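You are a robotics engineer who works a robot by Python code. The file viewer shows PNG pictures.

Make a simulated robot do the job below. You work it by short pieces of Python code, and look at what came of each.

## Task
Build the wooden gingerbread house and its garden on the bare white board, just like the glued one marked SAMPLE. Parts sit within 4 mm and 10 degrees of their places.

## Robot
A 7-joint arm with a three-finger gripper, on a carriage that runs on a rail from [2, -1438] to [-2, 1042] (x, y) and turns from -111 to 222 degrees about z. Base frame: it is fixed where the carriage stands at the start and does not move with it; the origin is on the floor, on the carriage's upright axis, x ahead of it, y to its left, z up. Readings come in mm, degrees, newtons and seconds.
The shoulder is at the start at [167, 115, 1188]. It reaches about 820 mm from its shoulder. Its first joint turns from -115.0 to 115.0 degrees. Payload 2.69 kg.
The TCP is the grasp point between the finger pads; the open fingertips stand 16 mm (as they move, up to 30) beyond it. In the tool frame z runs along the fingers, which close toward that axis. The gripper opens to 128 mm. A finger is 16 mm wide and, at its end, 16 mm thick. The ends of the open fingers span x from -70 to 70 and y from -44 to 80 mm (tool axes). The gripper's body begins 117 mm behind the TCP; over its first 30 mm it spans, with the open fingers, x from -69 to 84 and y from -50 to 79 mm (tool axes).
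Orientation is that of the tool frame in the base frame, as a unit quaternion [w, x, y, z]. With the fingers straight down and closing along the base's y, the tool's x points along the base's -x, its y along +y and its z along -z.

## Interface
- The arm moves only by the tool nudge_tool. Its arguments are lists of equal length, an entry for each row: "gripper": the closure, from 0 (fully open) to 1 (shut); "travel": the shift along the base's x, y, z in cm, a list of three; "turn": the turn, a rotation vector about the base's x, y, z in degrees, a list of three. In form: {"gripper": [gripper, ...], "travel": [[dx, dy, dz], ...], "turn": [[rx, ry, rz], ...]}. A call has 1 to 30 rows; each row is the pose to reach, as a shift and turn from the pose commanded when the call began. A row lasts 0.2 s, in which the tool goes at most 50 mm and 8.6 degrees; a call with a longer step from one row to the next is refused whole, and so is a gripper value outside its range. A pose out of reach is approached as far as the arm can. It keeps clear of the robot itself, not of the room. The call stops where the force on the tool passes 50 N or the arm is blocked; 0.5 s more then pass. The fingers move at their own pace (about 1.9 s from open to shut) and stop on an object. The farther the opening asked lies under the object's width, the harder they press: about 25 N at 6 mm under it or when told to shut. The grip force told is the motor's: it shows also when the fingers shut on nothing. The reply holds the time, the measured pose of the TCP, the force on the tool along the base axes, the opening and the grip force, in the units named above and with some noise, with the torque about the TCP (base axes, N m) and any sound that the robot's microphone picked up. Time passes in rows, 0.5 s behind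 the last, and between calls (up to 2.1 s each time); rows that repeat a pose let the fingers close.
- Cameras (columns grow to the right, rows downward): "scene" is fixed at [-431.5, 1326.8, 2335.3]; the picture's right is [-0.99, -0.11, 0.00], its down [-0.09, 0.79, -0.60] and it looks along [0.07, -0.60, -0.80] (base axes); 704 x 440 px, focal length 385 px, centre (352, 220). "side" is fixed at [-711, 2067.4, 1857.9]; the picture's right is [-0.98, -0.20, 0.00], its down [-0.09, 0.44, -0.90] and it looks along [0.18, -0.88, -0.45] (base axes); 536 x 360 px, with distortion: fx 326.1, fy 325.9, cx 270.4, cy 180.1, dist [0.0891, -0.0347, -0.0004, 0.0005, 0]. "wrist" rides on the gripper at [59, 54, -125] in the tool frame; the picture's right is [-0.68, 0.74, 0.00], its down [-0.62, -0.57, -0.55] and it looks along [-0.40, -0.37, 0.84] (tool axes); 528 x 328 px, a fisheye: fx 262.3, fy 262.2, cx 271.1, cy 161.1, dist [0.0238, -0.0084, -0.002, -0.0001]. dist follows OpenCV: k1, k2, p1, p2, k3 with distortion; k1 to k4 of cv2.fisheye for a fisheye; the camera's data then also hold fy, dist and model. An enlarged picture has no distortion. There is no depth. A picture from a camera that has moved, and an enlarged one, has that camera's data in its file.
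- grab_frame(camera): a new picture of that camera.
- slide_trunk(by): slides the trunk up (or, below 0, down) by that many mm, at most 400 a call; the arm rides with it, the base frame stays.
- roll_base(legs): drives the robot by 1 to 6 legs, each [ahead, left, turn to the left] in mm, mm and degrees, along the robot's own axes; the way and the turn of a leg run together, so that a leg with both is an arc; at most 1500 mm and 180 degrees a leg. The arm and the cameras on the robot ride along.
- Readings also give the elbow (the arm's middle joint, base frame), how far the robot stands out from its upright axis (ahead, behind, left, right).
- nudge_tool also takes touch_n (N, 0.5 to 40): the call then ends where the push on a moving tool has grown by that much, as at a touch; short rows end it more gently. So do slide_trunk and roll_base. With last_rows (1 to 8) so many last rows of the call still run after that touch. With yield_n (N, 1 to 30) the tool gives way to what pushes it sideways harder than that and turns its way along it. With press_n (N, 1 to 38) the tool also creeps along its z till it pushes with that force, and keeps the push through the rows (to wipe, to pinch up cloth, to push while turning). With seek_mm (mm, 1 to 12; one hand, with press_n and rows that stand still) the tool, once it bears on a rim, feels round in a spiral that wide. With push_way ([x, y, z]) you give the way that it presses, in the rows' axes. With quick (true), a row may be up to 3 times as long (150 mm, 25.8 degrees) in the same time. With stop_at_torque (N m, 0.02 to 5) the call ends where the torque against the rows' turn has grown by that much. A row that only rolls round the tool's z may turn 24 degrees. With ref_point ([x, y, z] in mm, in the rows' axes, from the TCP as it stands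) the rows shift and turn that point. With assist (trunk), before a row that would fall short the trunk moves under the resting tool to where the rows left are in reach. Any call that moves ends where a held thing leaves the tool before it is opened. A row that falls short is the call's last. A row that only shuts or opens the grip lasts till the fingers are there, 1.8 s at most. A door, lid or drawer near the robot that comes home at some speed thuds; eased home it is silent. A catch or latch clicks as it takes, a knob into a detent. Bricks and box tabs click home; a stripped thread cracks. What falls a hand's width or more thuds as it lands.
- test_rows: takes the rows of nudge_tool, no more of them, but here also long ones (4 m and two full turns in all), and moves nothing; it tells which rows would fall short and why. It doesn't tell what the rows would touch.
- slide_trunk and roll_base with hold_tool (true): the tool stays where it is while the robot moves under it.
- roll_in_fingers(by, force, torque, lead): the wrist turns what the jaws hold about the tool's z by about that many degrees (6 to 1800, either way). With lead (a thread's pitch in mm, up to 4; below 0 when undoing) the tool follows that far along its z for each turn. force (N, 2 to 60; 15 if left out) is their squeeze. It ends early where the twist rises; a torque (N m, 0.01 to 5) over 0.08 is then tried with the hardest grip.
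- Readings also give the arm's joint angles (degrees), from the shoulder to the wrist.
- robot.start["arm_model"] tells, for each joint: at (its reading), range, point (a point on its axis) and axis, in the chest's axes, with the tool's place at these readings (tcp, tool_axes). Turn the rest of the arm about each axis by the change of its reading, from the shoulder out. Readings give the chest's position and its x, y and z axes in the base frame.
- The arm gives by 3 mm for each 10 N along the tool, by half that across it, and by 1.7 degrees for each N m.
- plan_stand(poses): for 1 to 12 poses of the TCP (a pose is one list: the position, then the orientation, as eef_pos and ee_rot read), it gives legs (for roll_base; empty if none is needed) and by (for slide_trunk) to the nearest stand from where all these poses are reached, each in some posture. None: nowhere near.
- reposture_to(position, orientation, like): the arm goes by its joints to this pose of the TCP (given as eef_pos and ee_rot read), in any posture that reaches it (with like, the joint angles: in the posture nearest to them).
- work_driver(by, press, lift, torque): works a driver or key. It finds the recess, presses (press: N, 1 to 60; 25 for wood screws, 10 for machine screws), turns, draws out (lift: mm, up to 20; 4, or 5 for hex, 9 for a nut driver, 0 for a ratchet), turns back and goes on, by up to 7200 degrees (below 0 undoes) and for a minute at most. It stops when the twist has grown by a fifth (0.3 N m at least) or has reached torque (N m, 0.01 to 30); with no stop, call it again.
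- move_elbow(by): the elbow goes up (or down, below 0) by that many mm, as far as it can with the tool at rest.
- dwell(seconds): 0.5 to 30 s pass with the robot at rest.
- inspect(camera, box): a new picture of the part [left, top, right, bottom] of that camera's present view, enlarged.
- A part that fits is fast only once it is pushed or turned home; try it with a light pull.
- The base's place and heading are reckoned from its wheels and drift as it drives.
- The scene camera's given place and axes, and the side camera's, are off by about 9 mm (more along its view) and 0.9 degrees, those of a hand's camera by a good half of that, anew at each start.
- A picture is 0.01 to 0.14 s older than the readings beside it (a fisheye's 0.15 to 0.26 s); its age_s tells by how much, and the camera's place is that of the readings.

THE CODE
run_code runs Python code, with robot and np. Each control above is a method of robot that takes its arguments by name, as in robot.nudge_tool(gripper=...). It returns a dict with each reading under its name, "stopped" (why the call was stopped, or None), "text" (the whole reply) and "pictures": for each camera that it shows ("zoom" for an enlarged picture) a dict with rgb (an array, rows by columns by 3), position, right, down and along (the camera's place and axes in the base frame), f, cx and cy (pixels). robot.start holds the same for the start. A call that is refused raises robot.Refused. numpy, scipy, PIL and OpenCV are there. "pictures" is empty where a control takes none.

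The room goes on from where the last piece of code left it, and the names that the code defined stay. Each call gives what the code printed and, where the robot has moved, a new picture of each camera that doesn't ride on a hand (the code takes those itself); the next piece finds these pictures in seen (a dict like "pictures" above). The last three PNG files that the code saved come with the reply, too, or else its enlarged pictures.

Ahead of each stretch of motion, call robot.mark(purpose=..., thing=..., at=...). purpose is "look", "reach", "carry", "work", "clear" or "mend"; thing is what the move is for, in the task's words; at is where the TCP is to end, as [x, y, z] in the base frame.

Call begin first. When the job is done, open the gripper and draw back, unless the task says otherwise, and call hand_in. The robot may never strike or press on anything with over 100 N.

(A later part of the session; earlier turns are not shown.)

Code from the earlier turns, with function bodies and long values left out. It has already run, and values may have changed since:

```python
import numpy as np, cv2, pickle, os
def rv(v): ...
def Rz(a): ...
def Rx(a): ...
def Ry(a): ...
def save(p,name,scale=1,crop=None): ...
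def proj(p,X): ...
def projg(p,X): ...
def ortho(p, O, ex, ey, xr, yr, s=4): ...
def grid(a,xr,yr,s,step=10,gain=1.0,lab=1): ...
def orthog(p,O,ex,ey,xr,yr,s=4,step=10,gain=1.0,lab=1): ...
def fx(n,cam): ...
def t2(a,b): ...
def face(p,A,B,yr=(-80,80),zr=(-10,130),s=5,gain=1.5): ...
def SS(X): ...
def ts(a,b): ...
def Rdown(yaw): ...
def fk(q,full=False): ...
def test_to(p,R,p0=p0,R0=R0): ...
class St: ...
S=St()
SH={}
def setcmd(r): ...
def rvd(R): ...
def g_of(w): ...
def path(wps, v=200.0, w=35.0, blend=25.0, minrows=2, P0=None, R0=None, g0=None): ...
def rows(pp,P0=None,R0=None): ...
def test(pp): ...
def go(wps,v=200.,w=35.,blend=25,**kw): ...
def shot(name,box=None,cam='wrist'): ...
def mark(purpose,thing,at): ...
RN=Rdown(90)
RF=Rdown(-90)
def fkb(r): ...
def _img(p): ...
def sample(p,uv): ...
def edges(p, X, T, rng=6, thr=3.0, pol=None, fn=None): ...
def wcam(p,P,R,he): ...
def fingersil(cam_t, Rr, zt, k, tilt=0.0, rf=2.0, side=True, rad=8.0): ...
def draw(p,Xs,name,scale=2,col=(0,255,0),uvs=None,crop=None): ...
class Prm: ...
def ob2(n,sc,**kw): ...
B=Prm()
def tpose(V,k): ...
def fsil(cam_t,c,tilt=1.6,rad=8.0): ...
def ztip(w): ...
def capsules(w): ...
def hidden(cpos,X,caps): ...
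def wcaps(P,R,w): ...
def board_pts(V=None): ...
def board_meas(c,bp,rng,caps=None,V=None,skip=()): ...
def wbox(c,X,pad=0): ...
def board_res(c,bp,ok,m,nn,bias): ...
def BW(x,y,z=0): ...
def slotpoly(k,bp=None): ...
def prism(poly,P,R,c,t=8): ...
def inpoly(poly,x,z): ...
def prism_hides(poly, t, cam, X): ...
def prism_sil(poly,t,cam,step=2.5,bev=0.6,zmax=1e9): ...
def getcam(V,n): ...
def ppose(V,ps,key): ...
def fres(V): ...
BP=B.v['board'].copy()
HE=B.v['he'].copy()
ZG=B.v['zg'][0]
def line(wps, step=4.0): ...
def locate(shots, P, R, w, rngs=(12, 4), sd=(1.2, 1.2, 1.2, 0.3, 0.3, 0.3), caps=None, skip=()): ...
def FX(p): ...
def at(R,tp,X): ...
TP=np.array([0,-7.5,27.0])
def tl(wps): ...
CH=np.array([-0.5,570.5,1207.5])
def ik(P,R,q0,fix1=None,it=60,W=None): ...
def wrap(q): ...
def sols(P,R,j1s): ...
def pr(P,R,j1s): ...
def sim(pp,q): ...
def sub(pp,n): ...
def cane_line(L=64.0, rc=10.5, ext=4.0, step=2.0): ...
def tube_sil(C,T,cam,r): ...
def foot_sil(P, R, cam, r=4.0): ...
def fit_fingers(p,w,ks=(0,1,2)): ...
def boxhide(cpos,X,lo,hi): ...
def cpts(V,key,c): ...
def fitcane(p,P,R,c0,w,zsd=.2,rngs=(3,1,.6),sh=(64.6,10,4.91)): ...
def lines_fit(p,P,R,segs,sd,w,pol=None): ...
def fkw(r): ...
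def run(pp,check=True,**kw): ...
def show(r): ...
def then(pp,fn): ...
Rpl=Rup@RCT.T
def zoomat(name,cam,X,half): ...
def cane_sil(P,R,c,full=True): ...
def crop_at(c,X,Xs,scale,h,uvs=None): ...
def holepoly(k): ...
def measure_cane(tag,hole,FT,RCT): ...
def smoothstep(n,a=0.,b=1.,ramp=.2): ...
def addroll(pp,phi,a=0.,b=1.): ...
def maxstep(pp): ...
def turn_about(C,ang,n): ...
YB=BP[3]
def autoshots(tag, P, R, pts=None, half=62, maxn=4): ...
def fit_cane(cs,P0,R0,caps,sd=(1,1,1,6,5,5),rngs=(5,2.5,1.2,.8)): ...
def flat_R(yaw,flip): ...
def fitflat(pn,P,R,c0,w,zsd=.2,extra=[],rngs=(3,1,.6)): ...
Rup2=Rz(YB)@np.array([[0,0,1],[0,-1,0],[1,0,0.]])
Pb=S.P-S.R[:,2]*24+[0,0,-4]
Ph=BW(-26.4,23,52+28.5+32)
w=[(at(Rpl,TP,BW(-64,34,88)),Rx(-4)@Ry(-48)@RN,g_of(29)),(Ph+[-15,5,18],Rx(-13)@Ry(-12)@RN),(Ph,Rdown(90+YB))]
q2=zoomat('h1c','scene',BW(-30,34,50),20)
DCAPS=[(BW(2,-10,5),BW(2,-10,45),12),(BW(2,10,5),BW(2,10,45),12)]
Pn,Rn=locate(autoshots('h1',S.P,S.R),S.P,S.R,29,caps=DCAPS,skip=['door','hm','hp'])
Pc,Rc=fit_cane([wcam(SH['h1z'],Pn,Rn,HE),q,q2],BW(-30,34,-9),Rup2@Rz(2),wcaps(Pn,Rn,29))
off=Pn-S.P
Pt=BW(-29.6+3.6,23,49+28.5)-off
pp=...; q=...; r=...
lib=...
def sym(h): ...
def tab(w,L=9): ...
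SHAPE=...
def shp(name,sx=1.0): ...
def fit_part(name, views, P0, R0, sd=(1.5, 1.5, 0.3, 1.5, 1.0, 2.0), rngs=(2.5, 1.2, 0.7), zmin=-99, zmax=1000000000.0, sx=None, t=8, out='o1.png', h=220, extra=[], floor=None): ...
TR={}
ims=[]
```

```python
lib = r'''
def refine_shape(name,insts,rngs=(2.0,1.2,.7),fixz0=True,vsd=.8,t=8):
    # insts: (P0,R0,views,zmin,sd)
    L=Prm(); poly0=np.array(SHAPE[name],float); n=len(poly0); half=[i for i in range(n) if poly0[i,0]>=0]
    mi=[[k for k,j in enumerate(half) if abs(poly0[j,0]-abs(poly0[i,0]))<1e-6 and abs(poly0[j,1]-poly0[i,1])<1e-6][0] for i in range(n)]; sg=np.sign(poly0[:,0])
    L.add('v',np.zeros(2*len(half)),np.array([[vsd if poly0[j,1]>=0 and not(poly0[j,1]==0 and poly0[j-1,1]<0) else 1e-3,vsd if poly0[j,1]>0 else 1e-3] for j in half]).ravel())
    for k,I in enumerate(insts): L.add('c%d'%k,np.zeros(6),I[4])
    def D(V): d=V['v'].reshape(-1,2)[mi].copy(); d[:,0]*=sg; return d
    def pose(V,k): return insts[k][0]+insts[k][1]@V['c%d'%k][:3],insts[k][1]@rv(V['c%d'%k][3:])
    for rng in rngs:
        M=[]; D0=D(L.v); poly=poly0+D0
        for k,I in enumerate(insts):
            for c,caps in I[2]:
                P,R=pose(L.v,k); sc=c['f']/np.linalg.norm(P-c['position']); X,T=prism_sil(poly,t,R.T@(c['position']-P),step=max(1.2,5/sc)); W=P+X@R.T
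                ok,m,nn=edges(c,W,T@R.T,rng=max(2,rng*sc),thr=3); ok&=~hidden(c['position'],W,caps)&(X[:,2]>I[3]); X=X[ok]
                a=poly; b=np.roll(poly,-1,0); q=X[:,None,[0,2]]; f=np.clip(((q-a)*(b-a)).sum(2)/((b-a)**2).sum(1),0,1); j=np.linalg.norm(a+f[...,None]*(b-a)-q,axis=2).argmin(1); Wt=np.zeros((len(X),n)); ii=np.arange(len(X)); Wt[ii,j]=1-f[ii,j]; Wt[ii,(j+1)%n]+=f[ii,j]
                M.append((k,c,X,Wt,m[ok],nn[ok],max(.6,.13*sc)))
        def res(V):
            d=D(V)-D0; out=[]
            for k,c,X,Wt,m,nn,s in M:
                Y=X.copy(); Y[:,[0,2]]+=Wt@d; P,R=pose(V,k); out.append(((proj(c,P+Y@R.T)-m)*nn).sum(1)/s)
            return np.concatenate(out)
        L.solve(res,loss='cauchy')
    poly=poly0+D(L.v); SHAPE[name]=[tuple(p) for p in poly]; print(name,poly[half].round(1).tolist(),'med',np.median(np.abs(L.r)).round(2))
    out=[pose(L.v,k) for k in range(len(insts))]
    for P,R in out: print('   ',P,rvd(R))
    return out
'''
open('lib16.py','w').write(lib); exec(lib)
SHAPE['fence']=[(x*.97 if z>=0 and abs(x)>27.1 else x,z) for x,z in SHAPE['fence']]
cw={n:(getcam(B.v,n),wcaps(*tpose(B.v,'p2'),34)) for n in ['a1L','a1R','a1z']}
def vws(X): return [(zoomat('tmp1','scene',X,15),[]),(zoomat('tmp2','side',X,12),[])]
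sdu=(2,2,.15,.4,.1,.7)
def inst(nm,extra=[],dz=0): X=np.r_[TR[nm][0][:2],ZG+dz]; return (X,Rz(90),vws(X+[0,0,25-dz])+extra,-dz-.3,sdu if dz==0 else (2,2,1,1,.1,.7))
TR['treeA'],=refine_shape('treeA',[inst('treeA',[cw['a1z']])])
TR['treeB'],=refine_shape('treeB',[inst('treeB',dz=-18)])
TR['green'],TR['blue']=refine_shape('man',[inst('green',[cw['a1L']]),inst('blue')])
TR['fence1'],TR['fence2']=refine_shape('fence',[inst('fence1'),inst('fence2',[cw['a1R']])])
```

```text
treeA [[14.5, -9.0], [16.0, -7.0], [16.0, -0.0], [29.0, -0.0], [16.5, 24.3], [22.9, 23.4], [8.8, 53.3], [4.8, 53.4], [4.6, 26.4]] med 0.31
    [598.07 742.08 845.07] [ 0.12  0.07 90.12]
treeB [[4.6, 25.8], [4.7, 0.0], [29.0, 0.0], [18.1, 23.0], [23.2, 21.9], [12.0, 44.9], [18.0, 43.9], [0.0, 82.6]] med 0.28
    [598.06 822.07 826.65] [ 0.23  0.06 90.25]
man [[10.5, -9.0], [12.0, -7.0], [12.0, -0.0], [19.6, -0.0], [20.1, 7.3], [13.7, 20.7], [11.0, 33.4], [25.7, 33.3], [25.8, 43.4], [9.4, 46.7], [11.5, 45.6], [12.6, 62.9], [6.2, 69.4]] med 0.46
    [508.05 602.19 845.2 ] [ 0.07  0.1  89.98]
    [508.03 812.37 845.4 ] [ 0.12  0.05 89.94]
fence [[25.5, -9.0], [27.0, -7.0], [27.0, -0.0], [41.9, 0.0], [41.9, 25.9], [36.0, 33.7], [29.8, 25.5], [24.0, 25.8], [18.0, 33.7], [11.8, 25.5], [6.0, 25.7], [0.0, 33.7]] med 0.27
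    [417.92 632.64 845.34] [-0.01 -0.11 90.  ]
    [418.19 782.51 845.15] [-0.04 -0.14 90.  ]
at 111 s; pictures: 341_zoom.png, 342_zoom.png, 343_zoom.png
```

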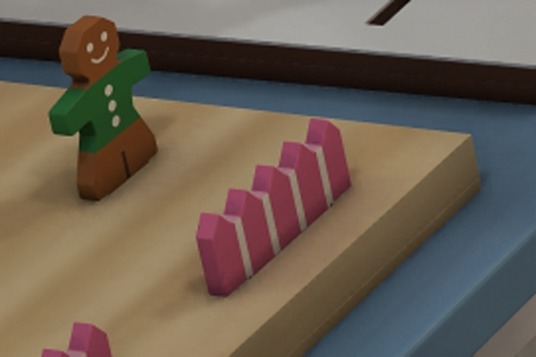

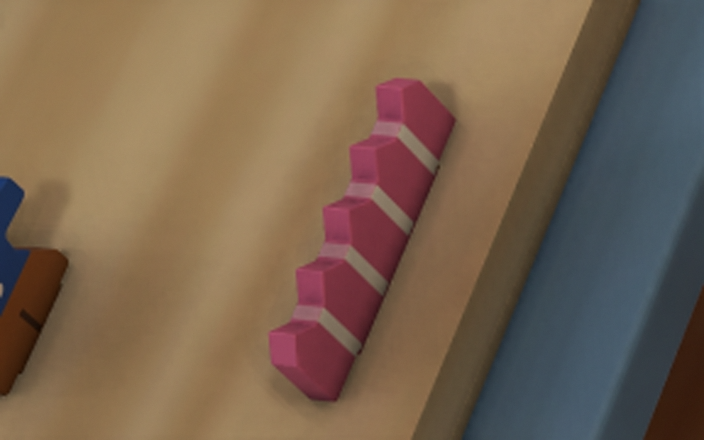

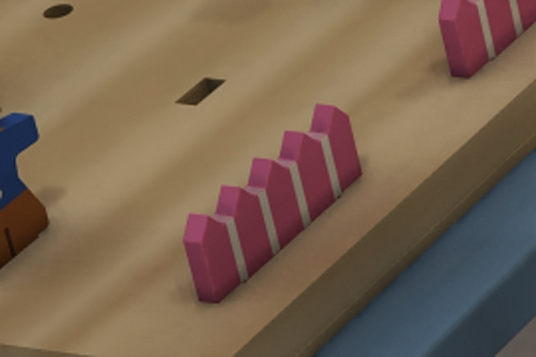

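```python
lib = r'''
def grip_P(P,R,zt,y=4.3): return np.array(P,float)+[0,0,zt+28.3]-R@[0,y,0]
def bright(a): return (np.asarray(a).astype(float)**.85*2.4).clip(0,255)
def hand_offset(tag,sh,P,R,zmin=-.3,box=(195,45,355,205),off0=(0,0,0)):
    # where the hand really is, from a part that stands at a known place
    p=shot(tag,box); _img(p); Pt=S.P+off0; c=wcam(p,Pt,S.R,HE)
    P2,R2,L=fit_part(sh,[(c,wcaps(Pt,S.R,S.last['width']))],P,R,sd=(2,2,1,.5,.3,.7),rngs=(3.5,2,1,.6),zmin=zmin,h=260)
    zc=np.array([0,0,20.]); off=np.array(off0)+(P+R@zc)-(P2+R2@zc); print('hand offset',off); return off
def release_rows(w=28,rise=40,v=120):
    P0=S.P.copy(); return [(P0,S.R,g_of(w))]+path([(P0+[0,0,rise],None,None,v)],g0=g_of(w),blend=10)
'''
open('lib17.py','w').write(lib); exec(lib)
DCAPS=[(BW(2,-9,5),BW(2,-9,45),12),(BW(2,9,5),BW(2,9,45),12)]+[(BW(-30,s*34,0),BW(-30,s*36,62),8) for s in(1,-1)]+[(BW(-30,s*36,60),BW(-30,s*56,58),12) for s in(1,-1)]
SKIP=['door','hm','hp']
mark('clear','candy cane',S.P+[0,0,36])
r=run(release_rows(27,34))
off=np.array([-1.2,-.7,-1.0])
Pg=grip_P(TR['treeA'][0],RF,15,5.2)-off
mark('reach','tree, slotted half',Pg)
pp=path([(S.P+[8,50,12],None,g_of(29)),([Pg[0]-12,Pg[1]-50,962],RF),(Pg+[0,0,58],None),(Pg,None,None,90)],v=220,blend=22); print(len(pp),maxstep(pp))
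r=run(pp)
off=hand_offset('i1','treeA',*TR['treeA'],off0=off)
```

```text
t 112.2 P [498.7 379.6 951.3] fk-cmd [ 2.14  0.35 -0.77] [-0.08  0.2  -0.4 ] F [-0.2, 0.4, -0.3] T [0.02, 0.03, 0.01] w 27.1 gf 0.1 q [8.7, 21.4, 34.6, 118.0, -8.5, 31.9, 49.8]
14 (np.float64(41.9), np.float64(0.4))
t 115.4 P [594.5 743.9 890. ] fk-cmd [1.72 0.15 0.8 ] [-0.02 -0.2  -0.16] F [-0.1, 0.4, -1.4] T [0.0, 0.0, 0.01] w 29.2 gf 0.1 q [-25.1, 9.7, 53.6, 93.8, -9.8, 37.6, 95.8]
treeA [ 0.11  0.55 -0.34 -0.01  0.21 -0.47] sd [0.08 0.1  0.39 0.13 0.17 0.16] sx [0.] [76] med 0.51
hand offset [-0.65 -0.88 -0.66]
at 115 s; pictures: scene, side, o1.png
```

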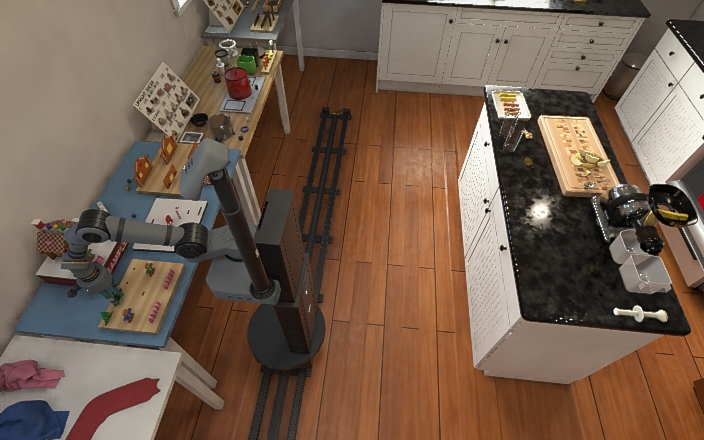

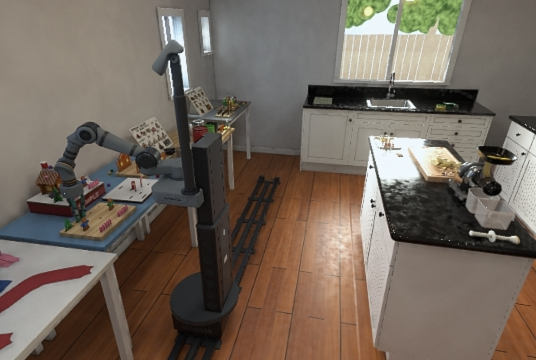

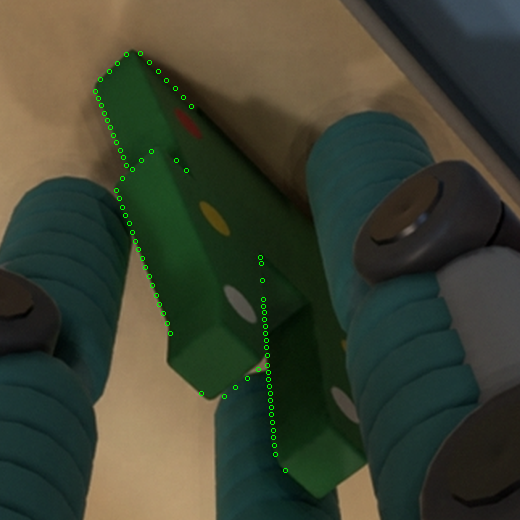

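```python
lib = r'''
def close_rows(P,w=10): return [(np.array(P,float),S.R,g_of(20)),(np.array(P,float),S.R,g_of(w)),(np.array(P,float),S.R,g_of(w))]
def measure_held(tag,sh,PT,RT,target,Rt,off0,fixed=('scene','side'),box=(195,45,355,205),zmax=1e9,extra=[],half=1.0,caps2=[],sd=(1,.7,.7,1,1,1)):
    P0=S.P+off0; w=S.last['width']; hw=max(x for x,z in SHAPE[sh]); ht=max(z for x,z in SHAPE[sh])
    own=[(P0+S.R@(PT+RT@[-hw+4,0,z]),P0+S.R@(PT+RT@[hw-4,0,z]),8) for z in np.arange(-2,ht,12)]
    p=shot(tag+'z',box); _img(p)
    Pn,Rn=locate(autoshots(tag,P0,S.R)+[tag+'z'],P0,S.R,w,caps=DCAPS+own+caps2,skip=SKIP)
    X=Pn+Rn@PT; cp=wcaps(Pn,Rn,w); cf=cp+[(Pn+Rn@[0,0,-125],Pn+Rn@[0,0,-290],56)]+DCAPS+caps2
    vs=[(wcam(p,Pn,Rn,HE),cp)]+[(zoomat(tag+c,c,X+[0,0,15],(15 if c=='scene' else 12)*half),cf) for c in fixed]
    P,R,L=fit_part(sh,vs,X,Rn@RT,sd=sd,zmax=zmax,extra=extra,h=250)
    d=np.array(target)-P; dr=rvd(Rt@R.T); print('offset',Pn-S.P,'to go',d,'turn',dr,'in hand',Rn.T@(P-Pn))
    return Pn,Rn,P,R
def fit_move(Pn,P,R,target,Rt,turn=True):
    # commanded pose that takes the part from (P,R) to (target,Rt)
    Q=Rt@R.T if turn is True else rv(rvd(Rt@R.T)*np.array(turn))
    return S.P+(np.array(target)+Q@(Pn-P)-Pn),Q@S.R
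def set_in(Pn,P,R,target,Rt,free=11,over=2.0,n=6,turn=True):
    Pe,Re=fit_move(Pn,P,R,target,Rt,turn); h=S.P[2]-Pe[2]
    pp=line([(Pe+[0,0,max(free+1.5,h-4)],Re,2.5),(Pe+[0,0,-over],None,2.5)])
    r=run(pp,touch_n=n); print('end above the aim by',(fkw(r)[0]-Pe)[2].round(2)); return r
'''
open('lib18.py','w').write(lib); exec(lib)
Pg=grip_P(TR['treeA'][0],RF,15)-off
PT=RF.T@(TR['treeA'][0]-(Pg+off)); RT=RF.T@Rz(90)
Rt=Rz(90+YB); tg=BW(-40,113); Rh=Rt@RT.T; offb=np.array([-1.5,-1.2,-1.2]); Ph=at(Rh,PT,tg+[0,0,18])-offb
r=run(close_rows(Pg))
mark('carry','tree, slotted half',at(Rh,PT,tg))
pp=path([(S.P+[0,0,22],None,None,70),(S.P+[-5,-35,88],None),(Ph+[12,45,62],Rh),(Ph+[0,0,25],None),(Ph,None,None,80)],v=220,blend=22); print(len(pp),maxstep(pp))
r=run(pp)
Pn,Rn,P,R=measure_held('i2','treeA',PT,RT,tg,Rt,offb,extra=[slotpoly('tree')])
```

```text
t 116.8 P [595.  742.9 888.8] fk-cmd [ 2.08 -0.59  0.26] [ 0.03 -0.19 -0.14] F [0.6, 0.4, 0.3] T [0.0, 0.05, -0.01] w 15.9 gf 20.2 q [-25.0, 9.7, 53.8, 93.6, -9.7, 37.6, 95.6]
   >> mean force: [-0.24, 0.29, 0.2]
13 (np.float64(44.3), np.float64(0.4))
t 119.9 P [483.3 447.  904.1] fk-cmd [ 2.22 -0.84  1.36] [ 0.03  0.02 -0.22] F [-0.1, -0.9, 0.5] T [-0.03, 0.0, -0.01] w 15.9 gf 20.3 q [0.1, 24.5, 40.1, 127.3, -3.6, 14.6, 59.7]
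locate [ 0.29  0.76  0.73 -0.03  0.13  0.11] sd [0.12 0.06 0.25 0.04 0.07 0.03] n [57, 1, 1, 9] med 0.29
treeA [ 0.23 -0.43  2.01  0.5   0.46 -0.14] sd [0.05 0.04 0.05 0.07 0.12 0.12] sx [-0.] [57, 37, 46] med 0.55
offset [-1.21 -0.44 -0.47] to go [ -0.62  -1.   -20.73] turn [ 0.5  -0.61  0.03] in hand [ 0.23  4.73 41.29]
at 120 s; pictures: scene, side, o1.png
```

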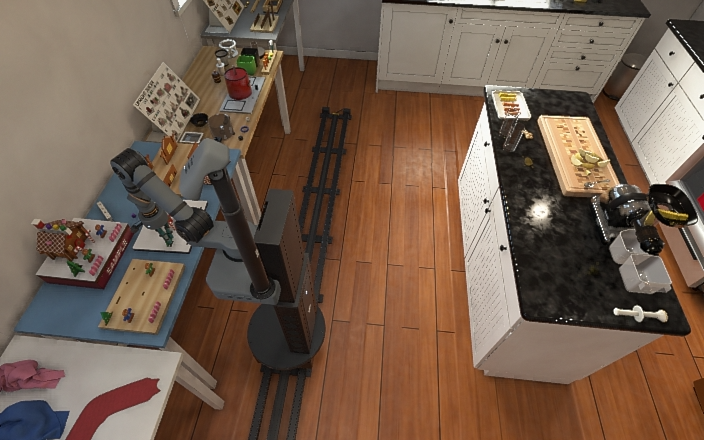

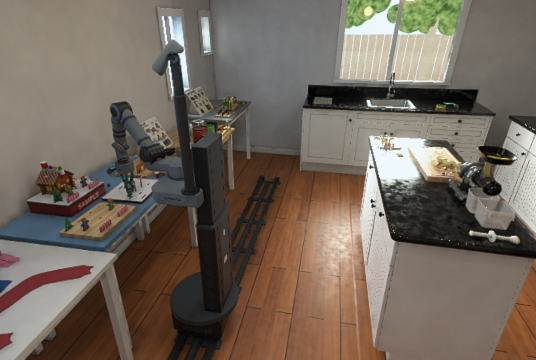

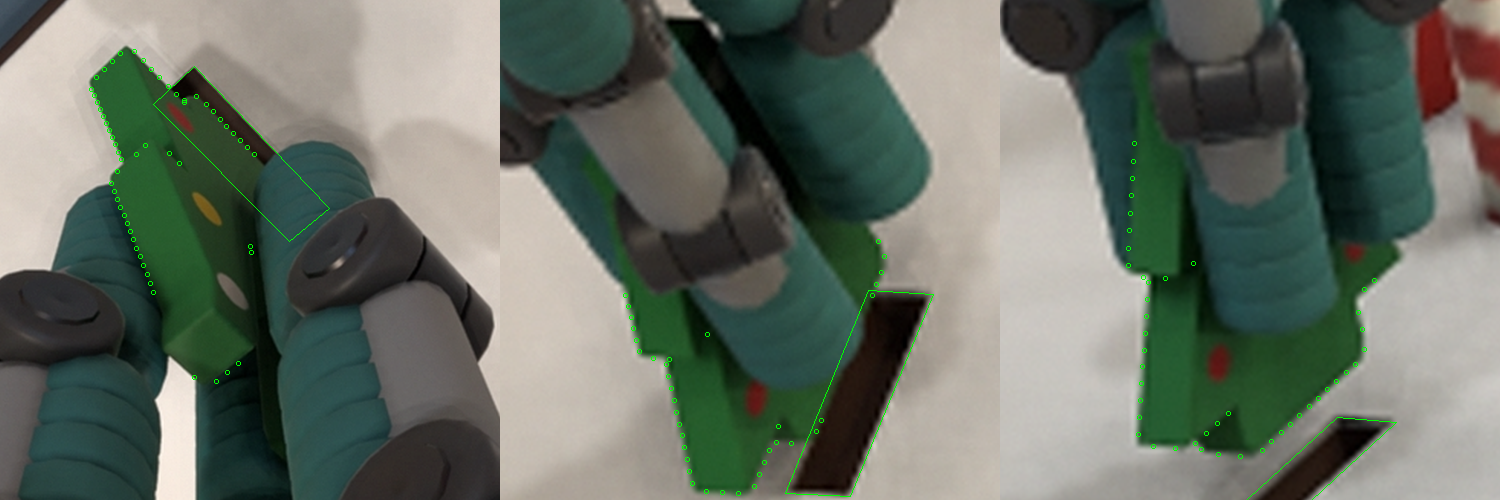

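```python
r=set_in(Pn,P,R,tg,Rt,turn=[0,0,1])
p=shot('i3z',[195,45,355,205]); q=zoomat('i3s','side',tg+[0,0,20],12)
save(np.hstack([p['rgb'],cv2.resize(q['rgb'],(792,528))]),'w2.png',.8)
```

```text
cmd now [483.03 444.8  882.77] short of the end by [ 0.    0.   -4.17]
t 122.5 P [484.4 444.7 882.1] fk-cmd [ 1.69 -1.81  0.  ] [ 0.06  0.04 -0.29] F [-0.1, 0.1, 0.1] T [-0.03, -0.01, -0.02] w 15.9 gf 19.9 q [0.0, 25.1, 44.1, 126.7, -2.5, 10.7, 60.1]
   >> stopped in row 10: the force on the tool changed by as much as was asked; the commanded pose now lies on the row's line, as far along as the tool got
end above the aim by 2.17
at 122 s; pictures: scene, side, w2.png
```

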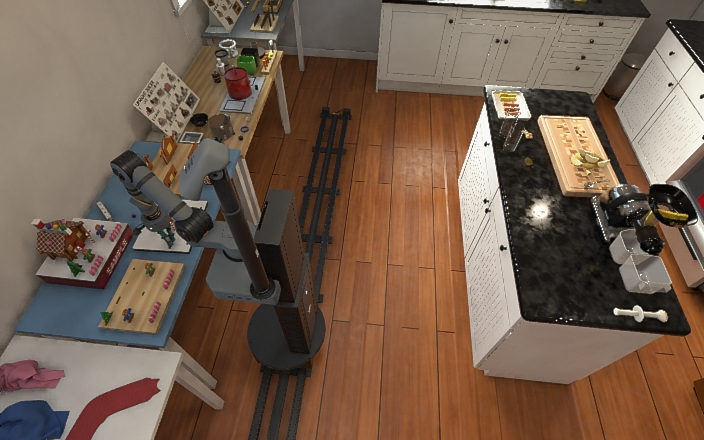

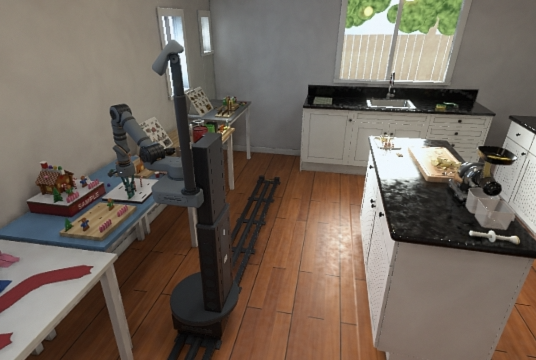

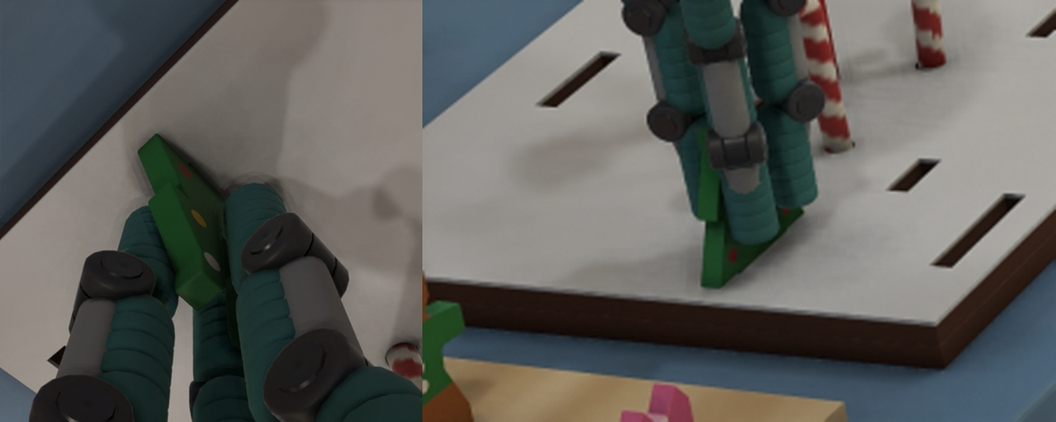

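```python
mark('clear','tree, slotted half',S.P+[0,0,50])
r=run(release_rows(28,50))
off=np.array([-.7,-.9,-.7])
Pg=grip_P(TR['treeB'][0],RF,39,5.2)-off
mark('reach','tree, pointed half',Pg)
pp=path([(S.P+[14,45,24],None,g_of(29)),([Pg[0]-10,Pg[1]-50,962],RF),(Pg+[0,0,55],None),(Pg,None,None,90)],v=220,blend=22); print(len(pp),maxstep(pp))
r=run(pp)
off=hand_offset('j1','treeB',*TR['treeB'],off0=off,zmin=18)
q=zoomat('j1c','scene',BW(-40,113,25),17); q2=zoomat('j1s','side',BW(-40,113,25),13)
PA,RA,L=fit_part('treeA',[(q,[]),(q2,[])],BW(-40,113),Rz(90+YB),sd=(.5,.5,.7,3,1,1),zmin=-.3,out='o2.png'); print(Rz(YB).T@(PA-BP[:3]),rvd(RA))
```

```text
t 124.0 P [482.9 445.  933.2] fk-cmd [ 1.07 -1.25 -0.54] [ 0.05  0.07 -0.21] F [-0.3, -0.6, 0.4] T [-0.01, 0.0, 0.0] w 27.5 gf 0.0 q [0.7, 24.0, 34.2, 127.9, -5.2, 20.8, 58.0]
14 (np.float64(44.2), np.float64(0.3))
t 127.2 P [592.7 821.9 895.1] fk-cmd [ 0.83 -1.34  0.25] [-0.09  0.02 -0.41] F [-0.1, -0.3, -0.8] T [0.05, 0.01, -0.03] w 29.1 gf 0.0 q [-31.0, 7.6, 57.0, 83.5, -12.1, 46.0, 101.7]
treeB [-0.12 -0.91  0.27 -0.6  -0.   -0.11] sd [0.19 0.15 0.65 0.14 0.19 0.25] sx [0.] [58] med 0.22
hand offset [-1.4  -0.78 -0.97]
treeA [-0.21  0.42  0.75  0.1  -0.14  0.05] sd [0.32 0.21 0.21 0.2  0.2  0.16] sx [0.] [11, 72] med 0.31
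[-40.42 112.79   0.75] [ 0.19 -0.03 92.04]
at 127 s; pictures: scene, side, o1.png, o2.png
```

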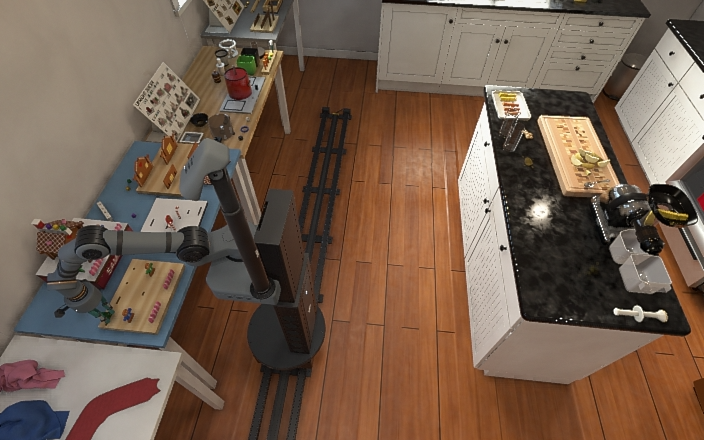

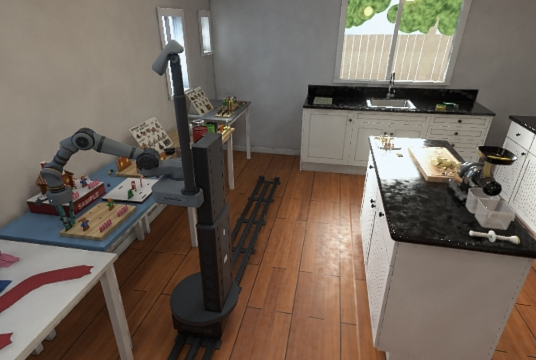

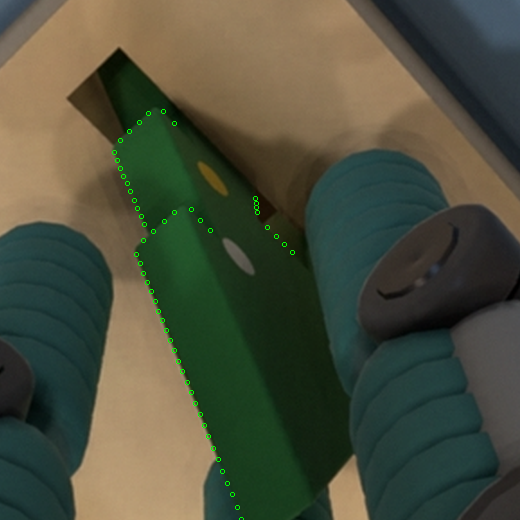

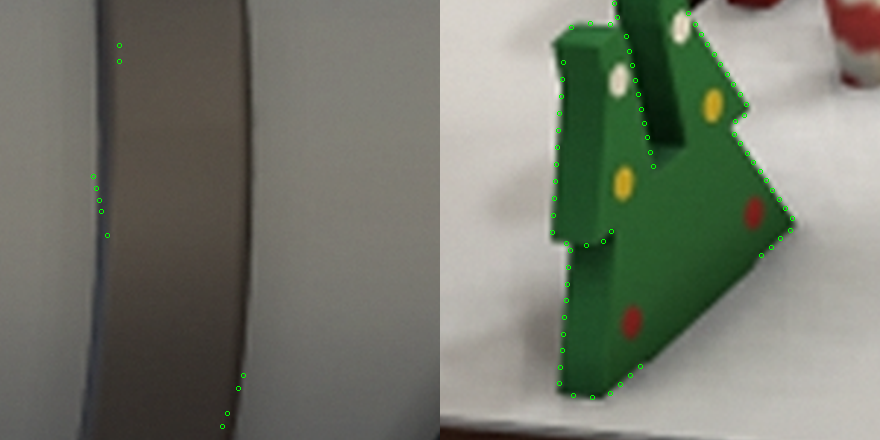

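```python
ZS=0.6
Pg=grip_P(TR['treeB'][0],RF,39)-off
PT=RF.T@(TR['treeB'][0]-(Pg+off)); RT=RF.T@Rz(90)
Rt=Rz(180+YB); tg=BW(-40.2,112.9,ZS); Rh=Rt@RT.T; offb=np.array([-1.2,-.3,-.3]); Ph=at(Rh,PT,tg+[0,0,62])-offb
r=run(close_rows(Pg,11))
mark('carry','tree, pointed half',at(Rh,PT,tg+[0,0,15]))
pp=path([(S.P+[0,0,28],None,None,70),(S.P+[-5,-35,100],None),(Ph+[14,50,32],Rh),(Ph+[0,0,16],None),(Ph,None,None,70)],v=220,w=39,blend=22); print(len(pp),maxstep(pp))
r=run(pp)
ACAPS=[(BW(-40,113+s*20,5),BW(-40,113+s*7,50),9) for s in (1,-1)]; SKIP.append('tree')
Pn,Rn,P,R=measure_held('j2','treeB',PT,RT,tg,Rt,offb,caps2=ACAPS,box=(195,30,355,190))
PA,RA,L=fit_part('treeA',[(wcam(SH['j2z'],Pn,Rn,HE),wcaps(Pn,Rn,16)+[(P+R@[-24,0,z],P+R@[24,0,z],7) for z in (3,14,25,36)]),(zoomat('j2c2','scene',BW(-40,113,25),17),[(P+R@[-24,0,z],P+R@[24,0,z],7) for z in (3,14,25)]),(q2,[])],BW(-40,113,ZS),Rz(90+YB),sd=(.5,.5,.3,2,.3,1),zmin=-.3,out='o2.png'); print(Rz(YB).T@(PA+RA@[0,0,40]-BP[:3]),rvd(RA))
```

```text
t 128.1 P [594.9 822.3 893.8] fk-cmd [ 0.83 -0.69 -0.15] [-0.07  0.05 -0.38] F [-0.5, -0.4, -0.3] T [0.0, -0.01, -0.03] w 16.0 gf 16.1 q [-30.9, 7.5, 57.3, 82.8, -12.2, 46.5, 101.5]
   >> mean force: [-0.64, 0.59, -0.01]
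20 (np.float64(39.5), np.float64(7.8))
t 132.5 P [488.3 440.7 968.7] fk-cmd [ 1.61 -0.96 -0.32] [-0.04  0.06 -0.45] F [0.6, -0.5, 0.7] T [0.02, 0.01, 0.03] w 16.0 gf 15.2 q [15.1, 2.4, 27.1, 127.9, -7.5, 29.0, -26.5]
locate [ 0.39 -0.15 -0.76 -0.03  0.03 -0.24] sd [0.17 0.1  0.16 0.05 0.07 0.01] n [118, 48, 4, 54] med 0.17
treeB [ 0.24  0.05 -0.74 -0.16 -0.98 -0.85] sd [0.06 0.05 0.08 0.05 0.09 0.09] sx [0.] [81, 95, 81] med 0.74
offset [-0.81 -0.45 -1.06] to go [ -0.13   0.25 -60.5 ] turn [-0.09 -1.01  1.09] in hand [ 0.24  4.25 68.04]
treeA [-0.31  0.2   0.09 -0.17  0.1  -0.23] sd [0.08 0.06 0.08 0.09 0.1  0.1 ] sx [0.] [46, 61, 72] med 0.41
[-40.32 112.77  40.69] [-0.21 -0.06 91.75]
at 133 s; pictures: scene, side, o1.png, o2.png
```

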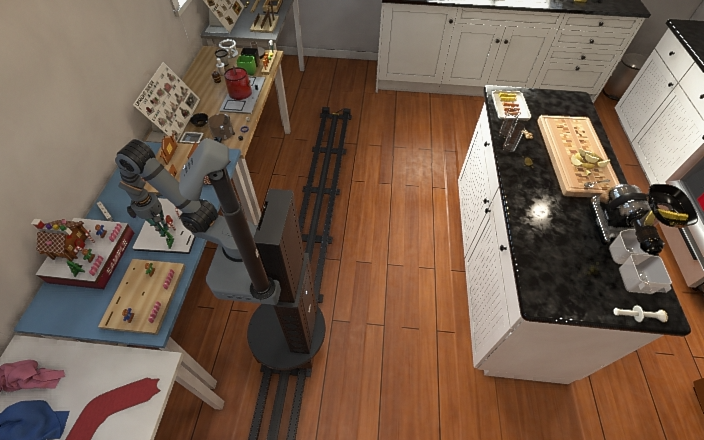

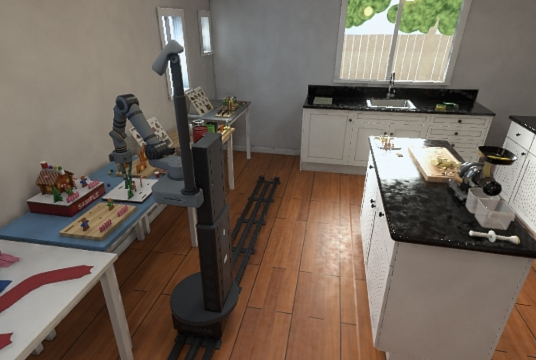

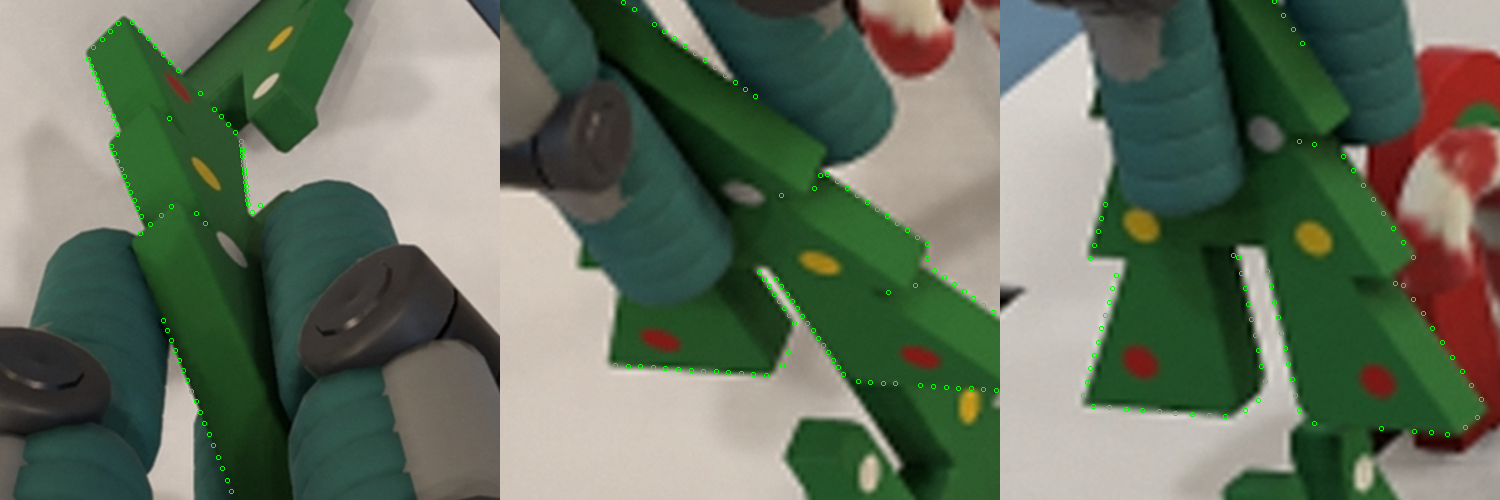

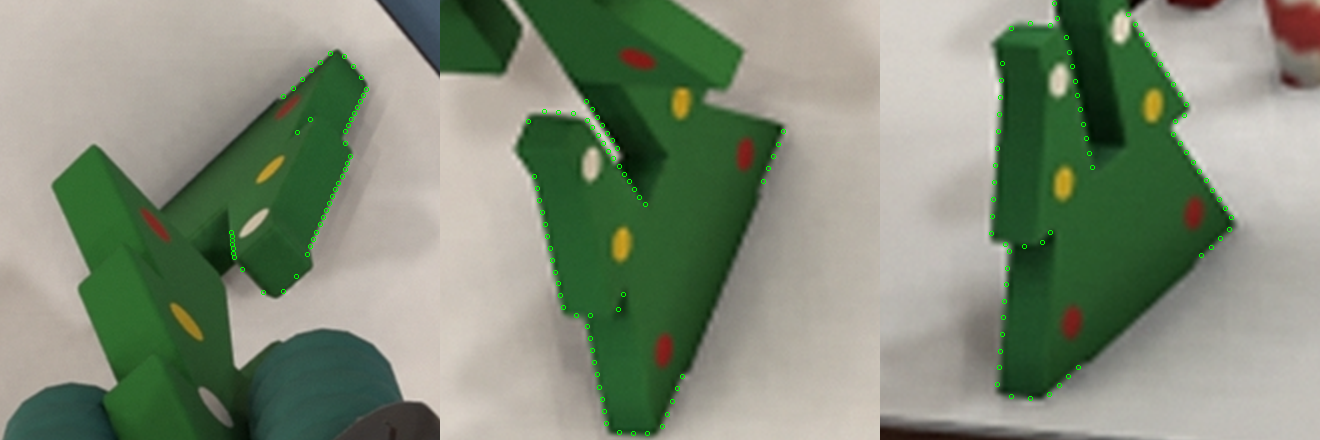

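```python
tg2=BW(-40.3,112.8,ZS+15)
r=set_in(Pn,P,R,tg2,Rt,free=39.5,over=0,n=4,turn=[.7,.7,.8])
p=shot('j3z',[195,30,355,190]); q=zoomat('j3s','side',tg+[0,0,35],14)
save(np.hstack([p['rgb'],cv2.resize(q['rgb'],(792,528))]),'w2.png',.8)
```

```text
t 136.7 P [485.6 440.1 922.5] fk-cmd [ 0.83 -1.57 -0.68] [ 0.12 -0.02 -0.62] F [1.2, -0.1, -0.1] T [-0.06, 0.01, 0.0] w 16.0 gf 16.0 q [15.1, 2.9, 35.3, 130.1, -2.9, 16.1, -25.6]
end above the aim by -0.68
at 137 s; pictures: scene, side, w2.png
```

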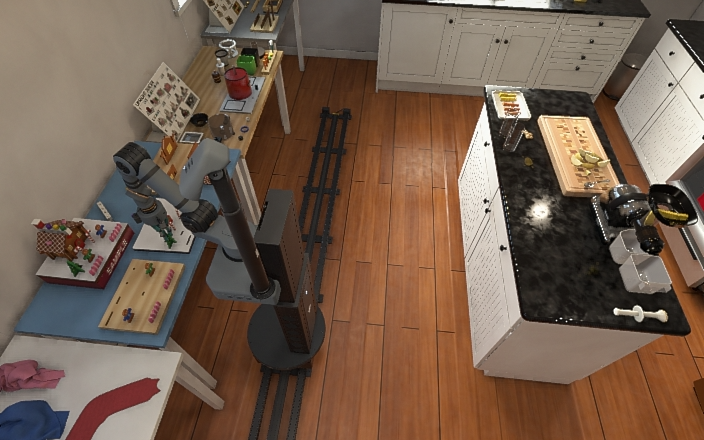

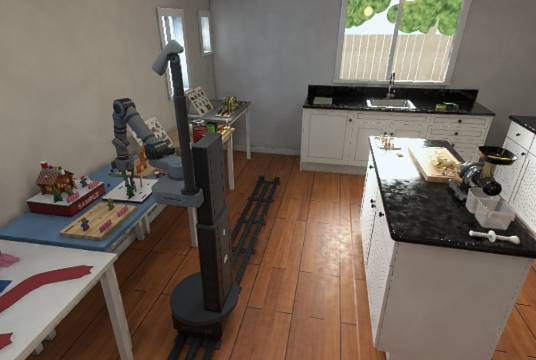

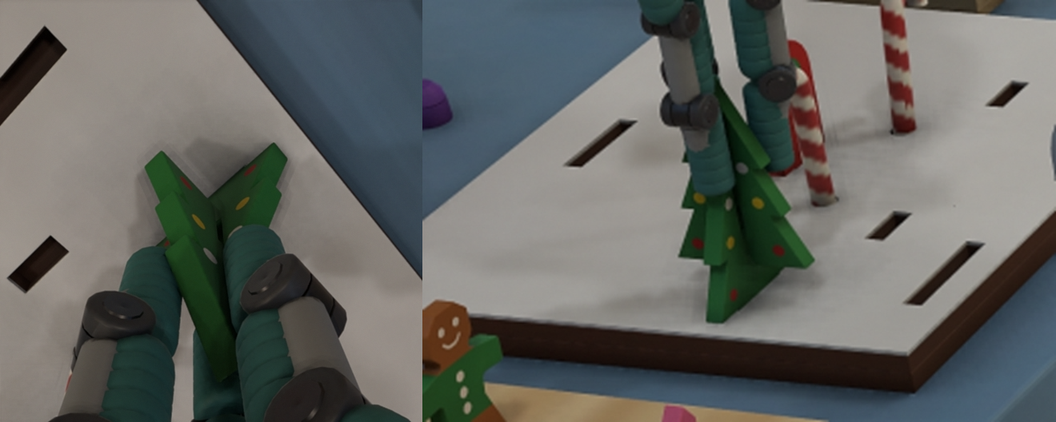

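```python
mark('clear','tree, pointed half',S.P+[0,0,52])
r=run(release_rows(26,52))
q=zoomat('j4c','scene',BW(-40,113,30),19); q2=zoomat('j4s','side',BW(-40,113,30),15)
PB,RB_,L=fit_part('treeB',[(q,[]),(q2,[])],BW(-40.3,112.8,ZS),Rz(180+YB),sd=(.5,.5,3,2,2,2),zmin=-.3,out='o2.png',h=260); print(Rz(YB).T@(PB-BP[:3]),rvd(RB_@Rz(-180)))
```

```text
t 138.3 P [487.  440.7 975.6] fk-cmd [ 0.89 -2.22  0.29] [ 0.1  -0.1  -0.34] F [-1.0, 0.8, -0.2] T [0.02, -0.02, 0.01] w 25.8 gf 0.1 q [15.7, 2.1, 25.2, 129.0, -6.7, 29.0, -28.5]
treeB [ 0.34 -0.16  0.43 -1.39 -1.03 -1.27] sd [0.13 0.12 0.14 0.13 0.14 0.18] sx [0.] [63, 94] med 0.74
[-40.64 112.96   1.03] [1.37 1.05 0.72]
at 138 s; pictures: scene, side, o2.png
```

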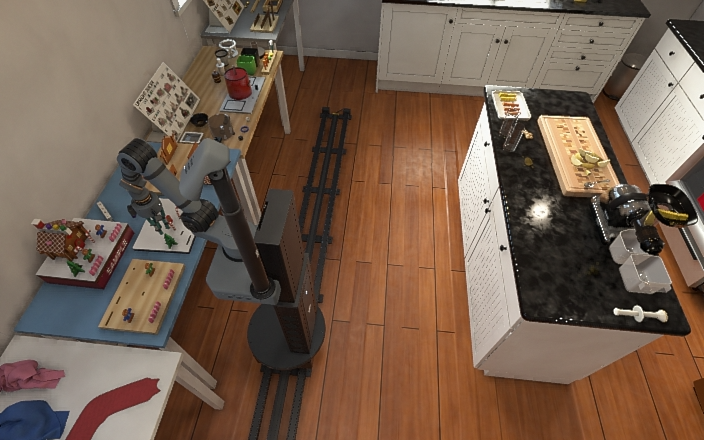

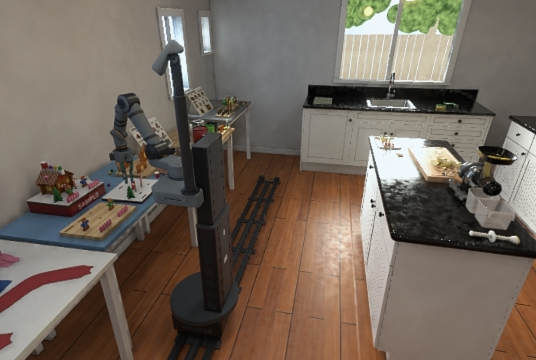

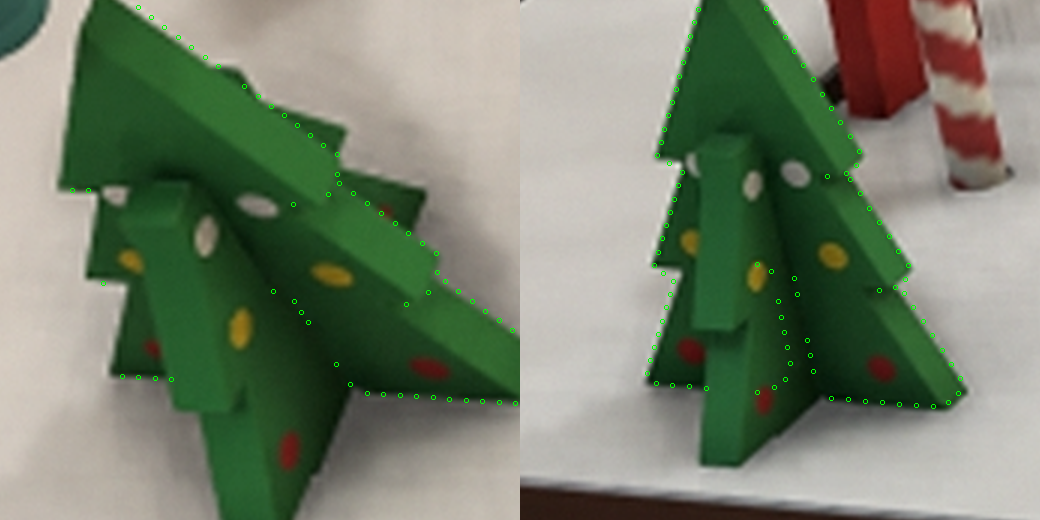

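```python
TCAPS=[(BW(-40+a*22,113+b*22,5),BW(-40+a*3,113+b*3,70),10) for a,b in ((1,0),(-1,0),(0,1),(0,-1))]
DCAPS=DCAPS+TCAPS
off=np.array([-1.0,-.8,-.7])
Pg=grip_P(TR['green'][0],RF,30,5.2)-off
mark('reach','green gingerbread man',Pg)
pp=path([(Pg+[0,0,58],RF,g_of(29)),(Pg,None,None,90)],v=200,w=40,blend=20); print(len(pp),maxstep(pp))
r=run(pp)
off=hand_offset('k1','man',*TR['green'],off0=off)
```

```text
16 (np.float64(18.1), np.float64(8.0))
t 141.8 P [504.7 601.6 903.6] fk-cmd [ 2.05 -2.3  -0.33] [ 0.24 -0.11 -0.52] F [0.1, 0.4, -1.7] T [0.01, 0.02, -0.01] w 28.9 gf 0.0 q [-18.4, 22.0, 39.9, 127.2, -2.6, 14.8, 81.9]
man [ 1.02  0.37  1.14  0.23  0.11 -0.34] sd [0.08 0.14 0.26 0.11 0.1  0.2 ] sx [0.] [67] med 0.42
hand offset [-0.71 -1.86 -1.84]
at 142 s; pictures: scene, side, o1.png
```

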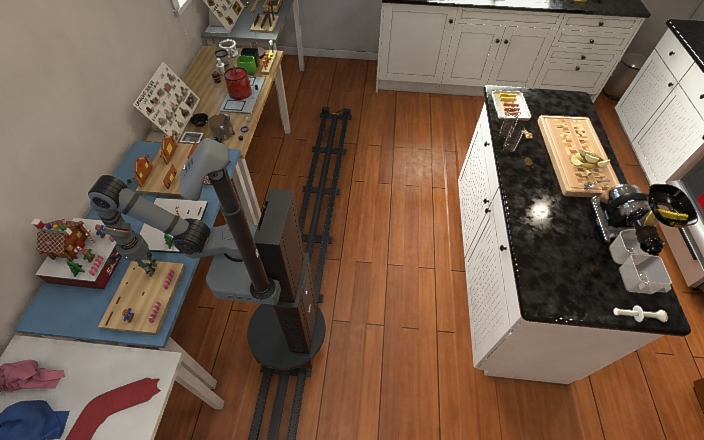

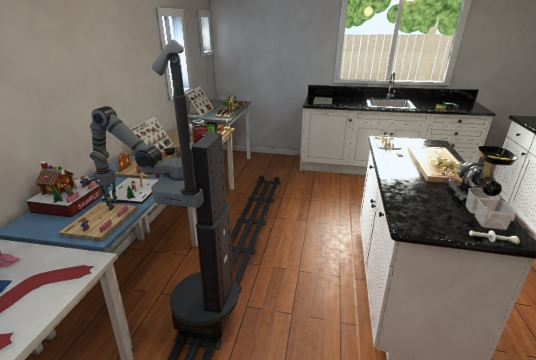

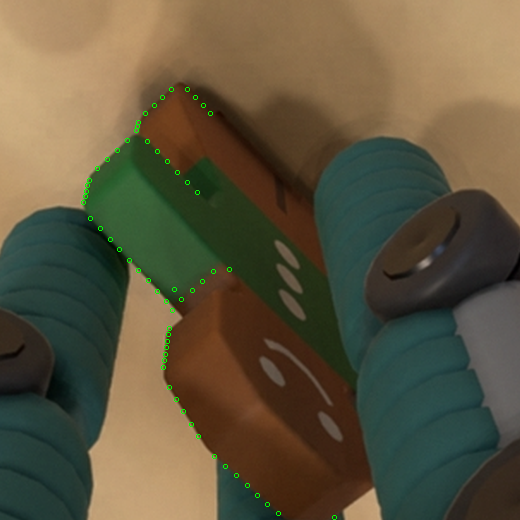

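```python
Pg=grip_P(TR['green'][0],RF,29.5)-off
PT=RF.T@(TR['green'][0]-(Pg+off)); RT=RF.T@Rz(90)
Rt=Rz(90+YB); tg=BW(-68,50,ZS); Rh=Rt@RT.T; offb=np.array([-1.0,-.3,-.6]); Ph=at(Rh,PT,tg+[0,0,17])-offb
r=run(close_rows(Pg,11))
mark('carry','green gingerbread man',at(Rh,PT,tg))
pp=path([(S.P+[0,0,22],None,None,70),(S.P+[-15,-45,102],None),(Ph+[0,12,92],Rh),(Ph+[0,0,62],None),(Ph,None,None,100)],v=200,blend=18); print(len(pp),maxstep(pp))
r=run(pp)
Pn,Rn,P,R=measure_held('k2','man',PT,RT,tg,Rt,offb,extra=[slotpoly('green')],zmax=44)
```

```text
t 143.1 P [505.4 603.2 904.3] fk-cmd [ 1.55 -2.07 -0.29] [ 0.25 -0.05 -0.47] F [-0.8, 0.5, 0.5] T [-0.01, -0.02, -0.03] w 16.2 gf 15.1 q [-18.5, 21.9, 39.8, 127.1, -2.7, 15.1, 82.0]
   >> mean force: [0.1, 0.36, 0.01]
14 (np.float64(38.4), np.float64(0.4))
t 146.3 P [455.9 380.9 914.1] fk-cmd [ 0.58 -1.46 -0.69] [-0.05 -0.04 -0.34] F [-0.3, 0.7, 0.0] T [-0.02, -0.01, -0.04] w 16.2 gf 15.1 q [7.1, 27.8, 37.8, 127.6, -4.3, 16.8, 49.1]
locate [-2.02 -0.67 -1.04 -0.06  0.12 -0.14] sd [0.08 0.08 0.08 0.04 0.04 0.02] n [65, 36, 19, 0, 24] med 0.38
man [-0.71 -0.13 -0.23  0.32  0.14 -0.26] sd [0.05 0.04 0.06 0.1  0.09 0.18] sx [-0.] [39, 44, 44] med 0.56
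offset [-3.02 -0.97 -1.64] to go [  1.99   1.44 -15.73] turn [ 0.21 -0.44  0.41] in hand [-0.71  4.43 58.03]
at 146 s; pictures: scene, side, o1.png
```

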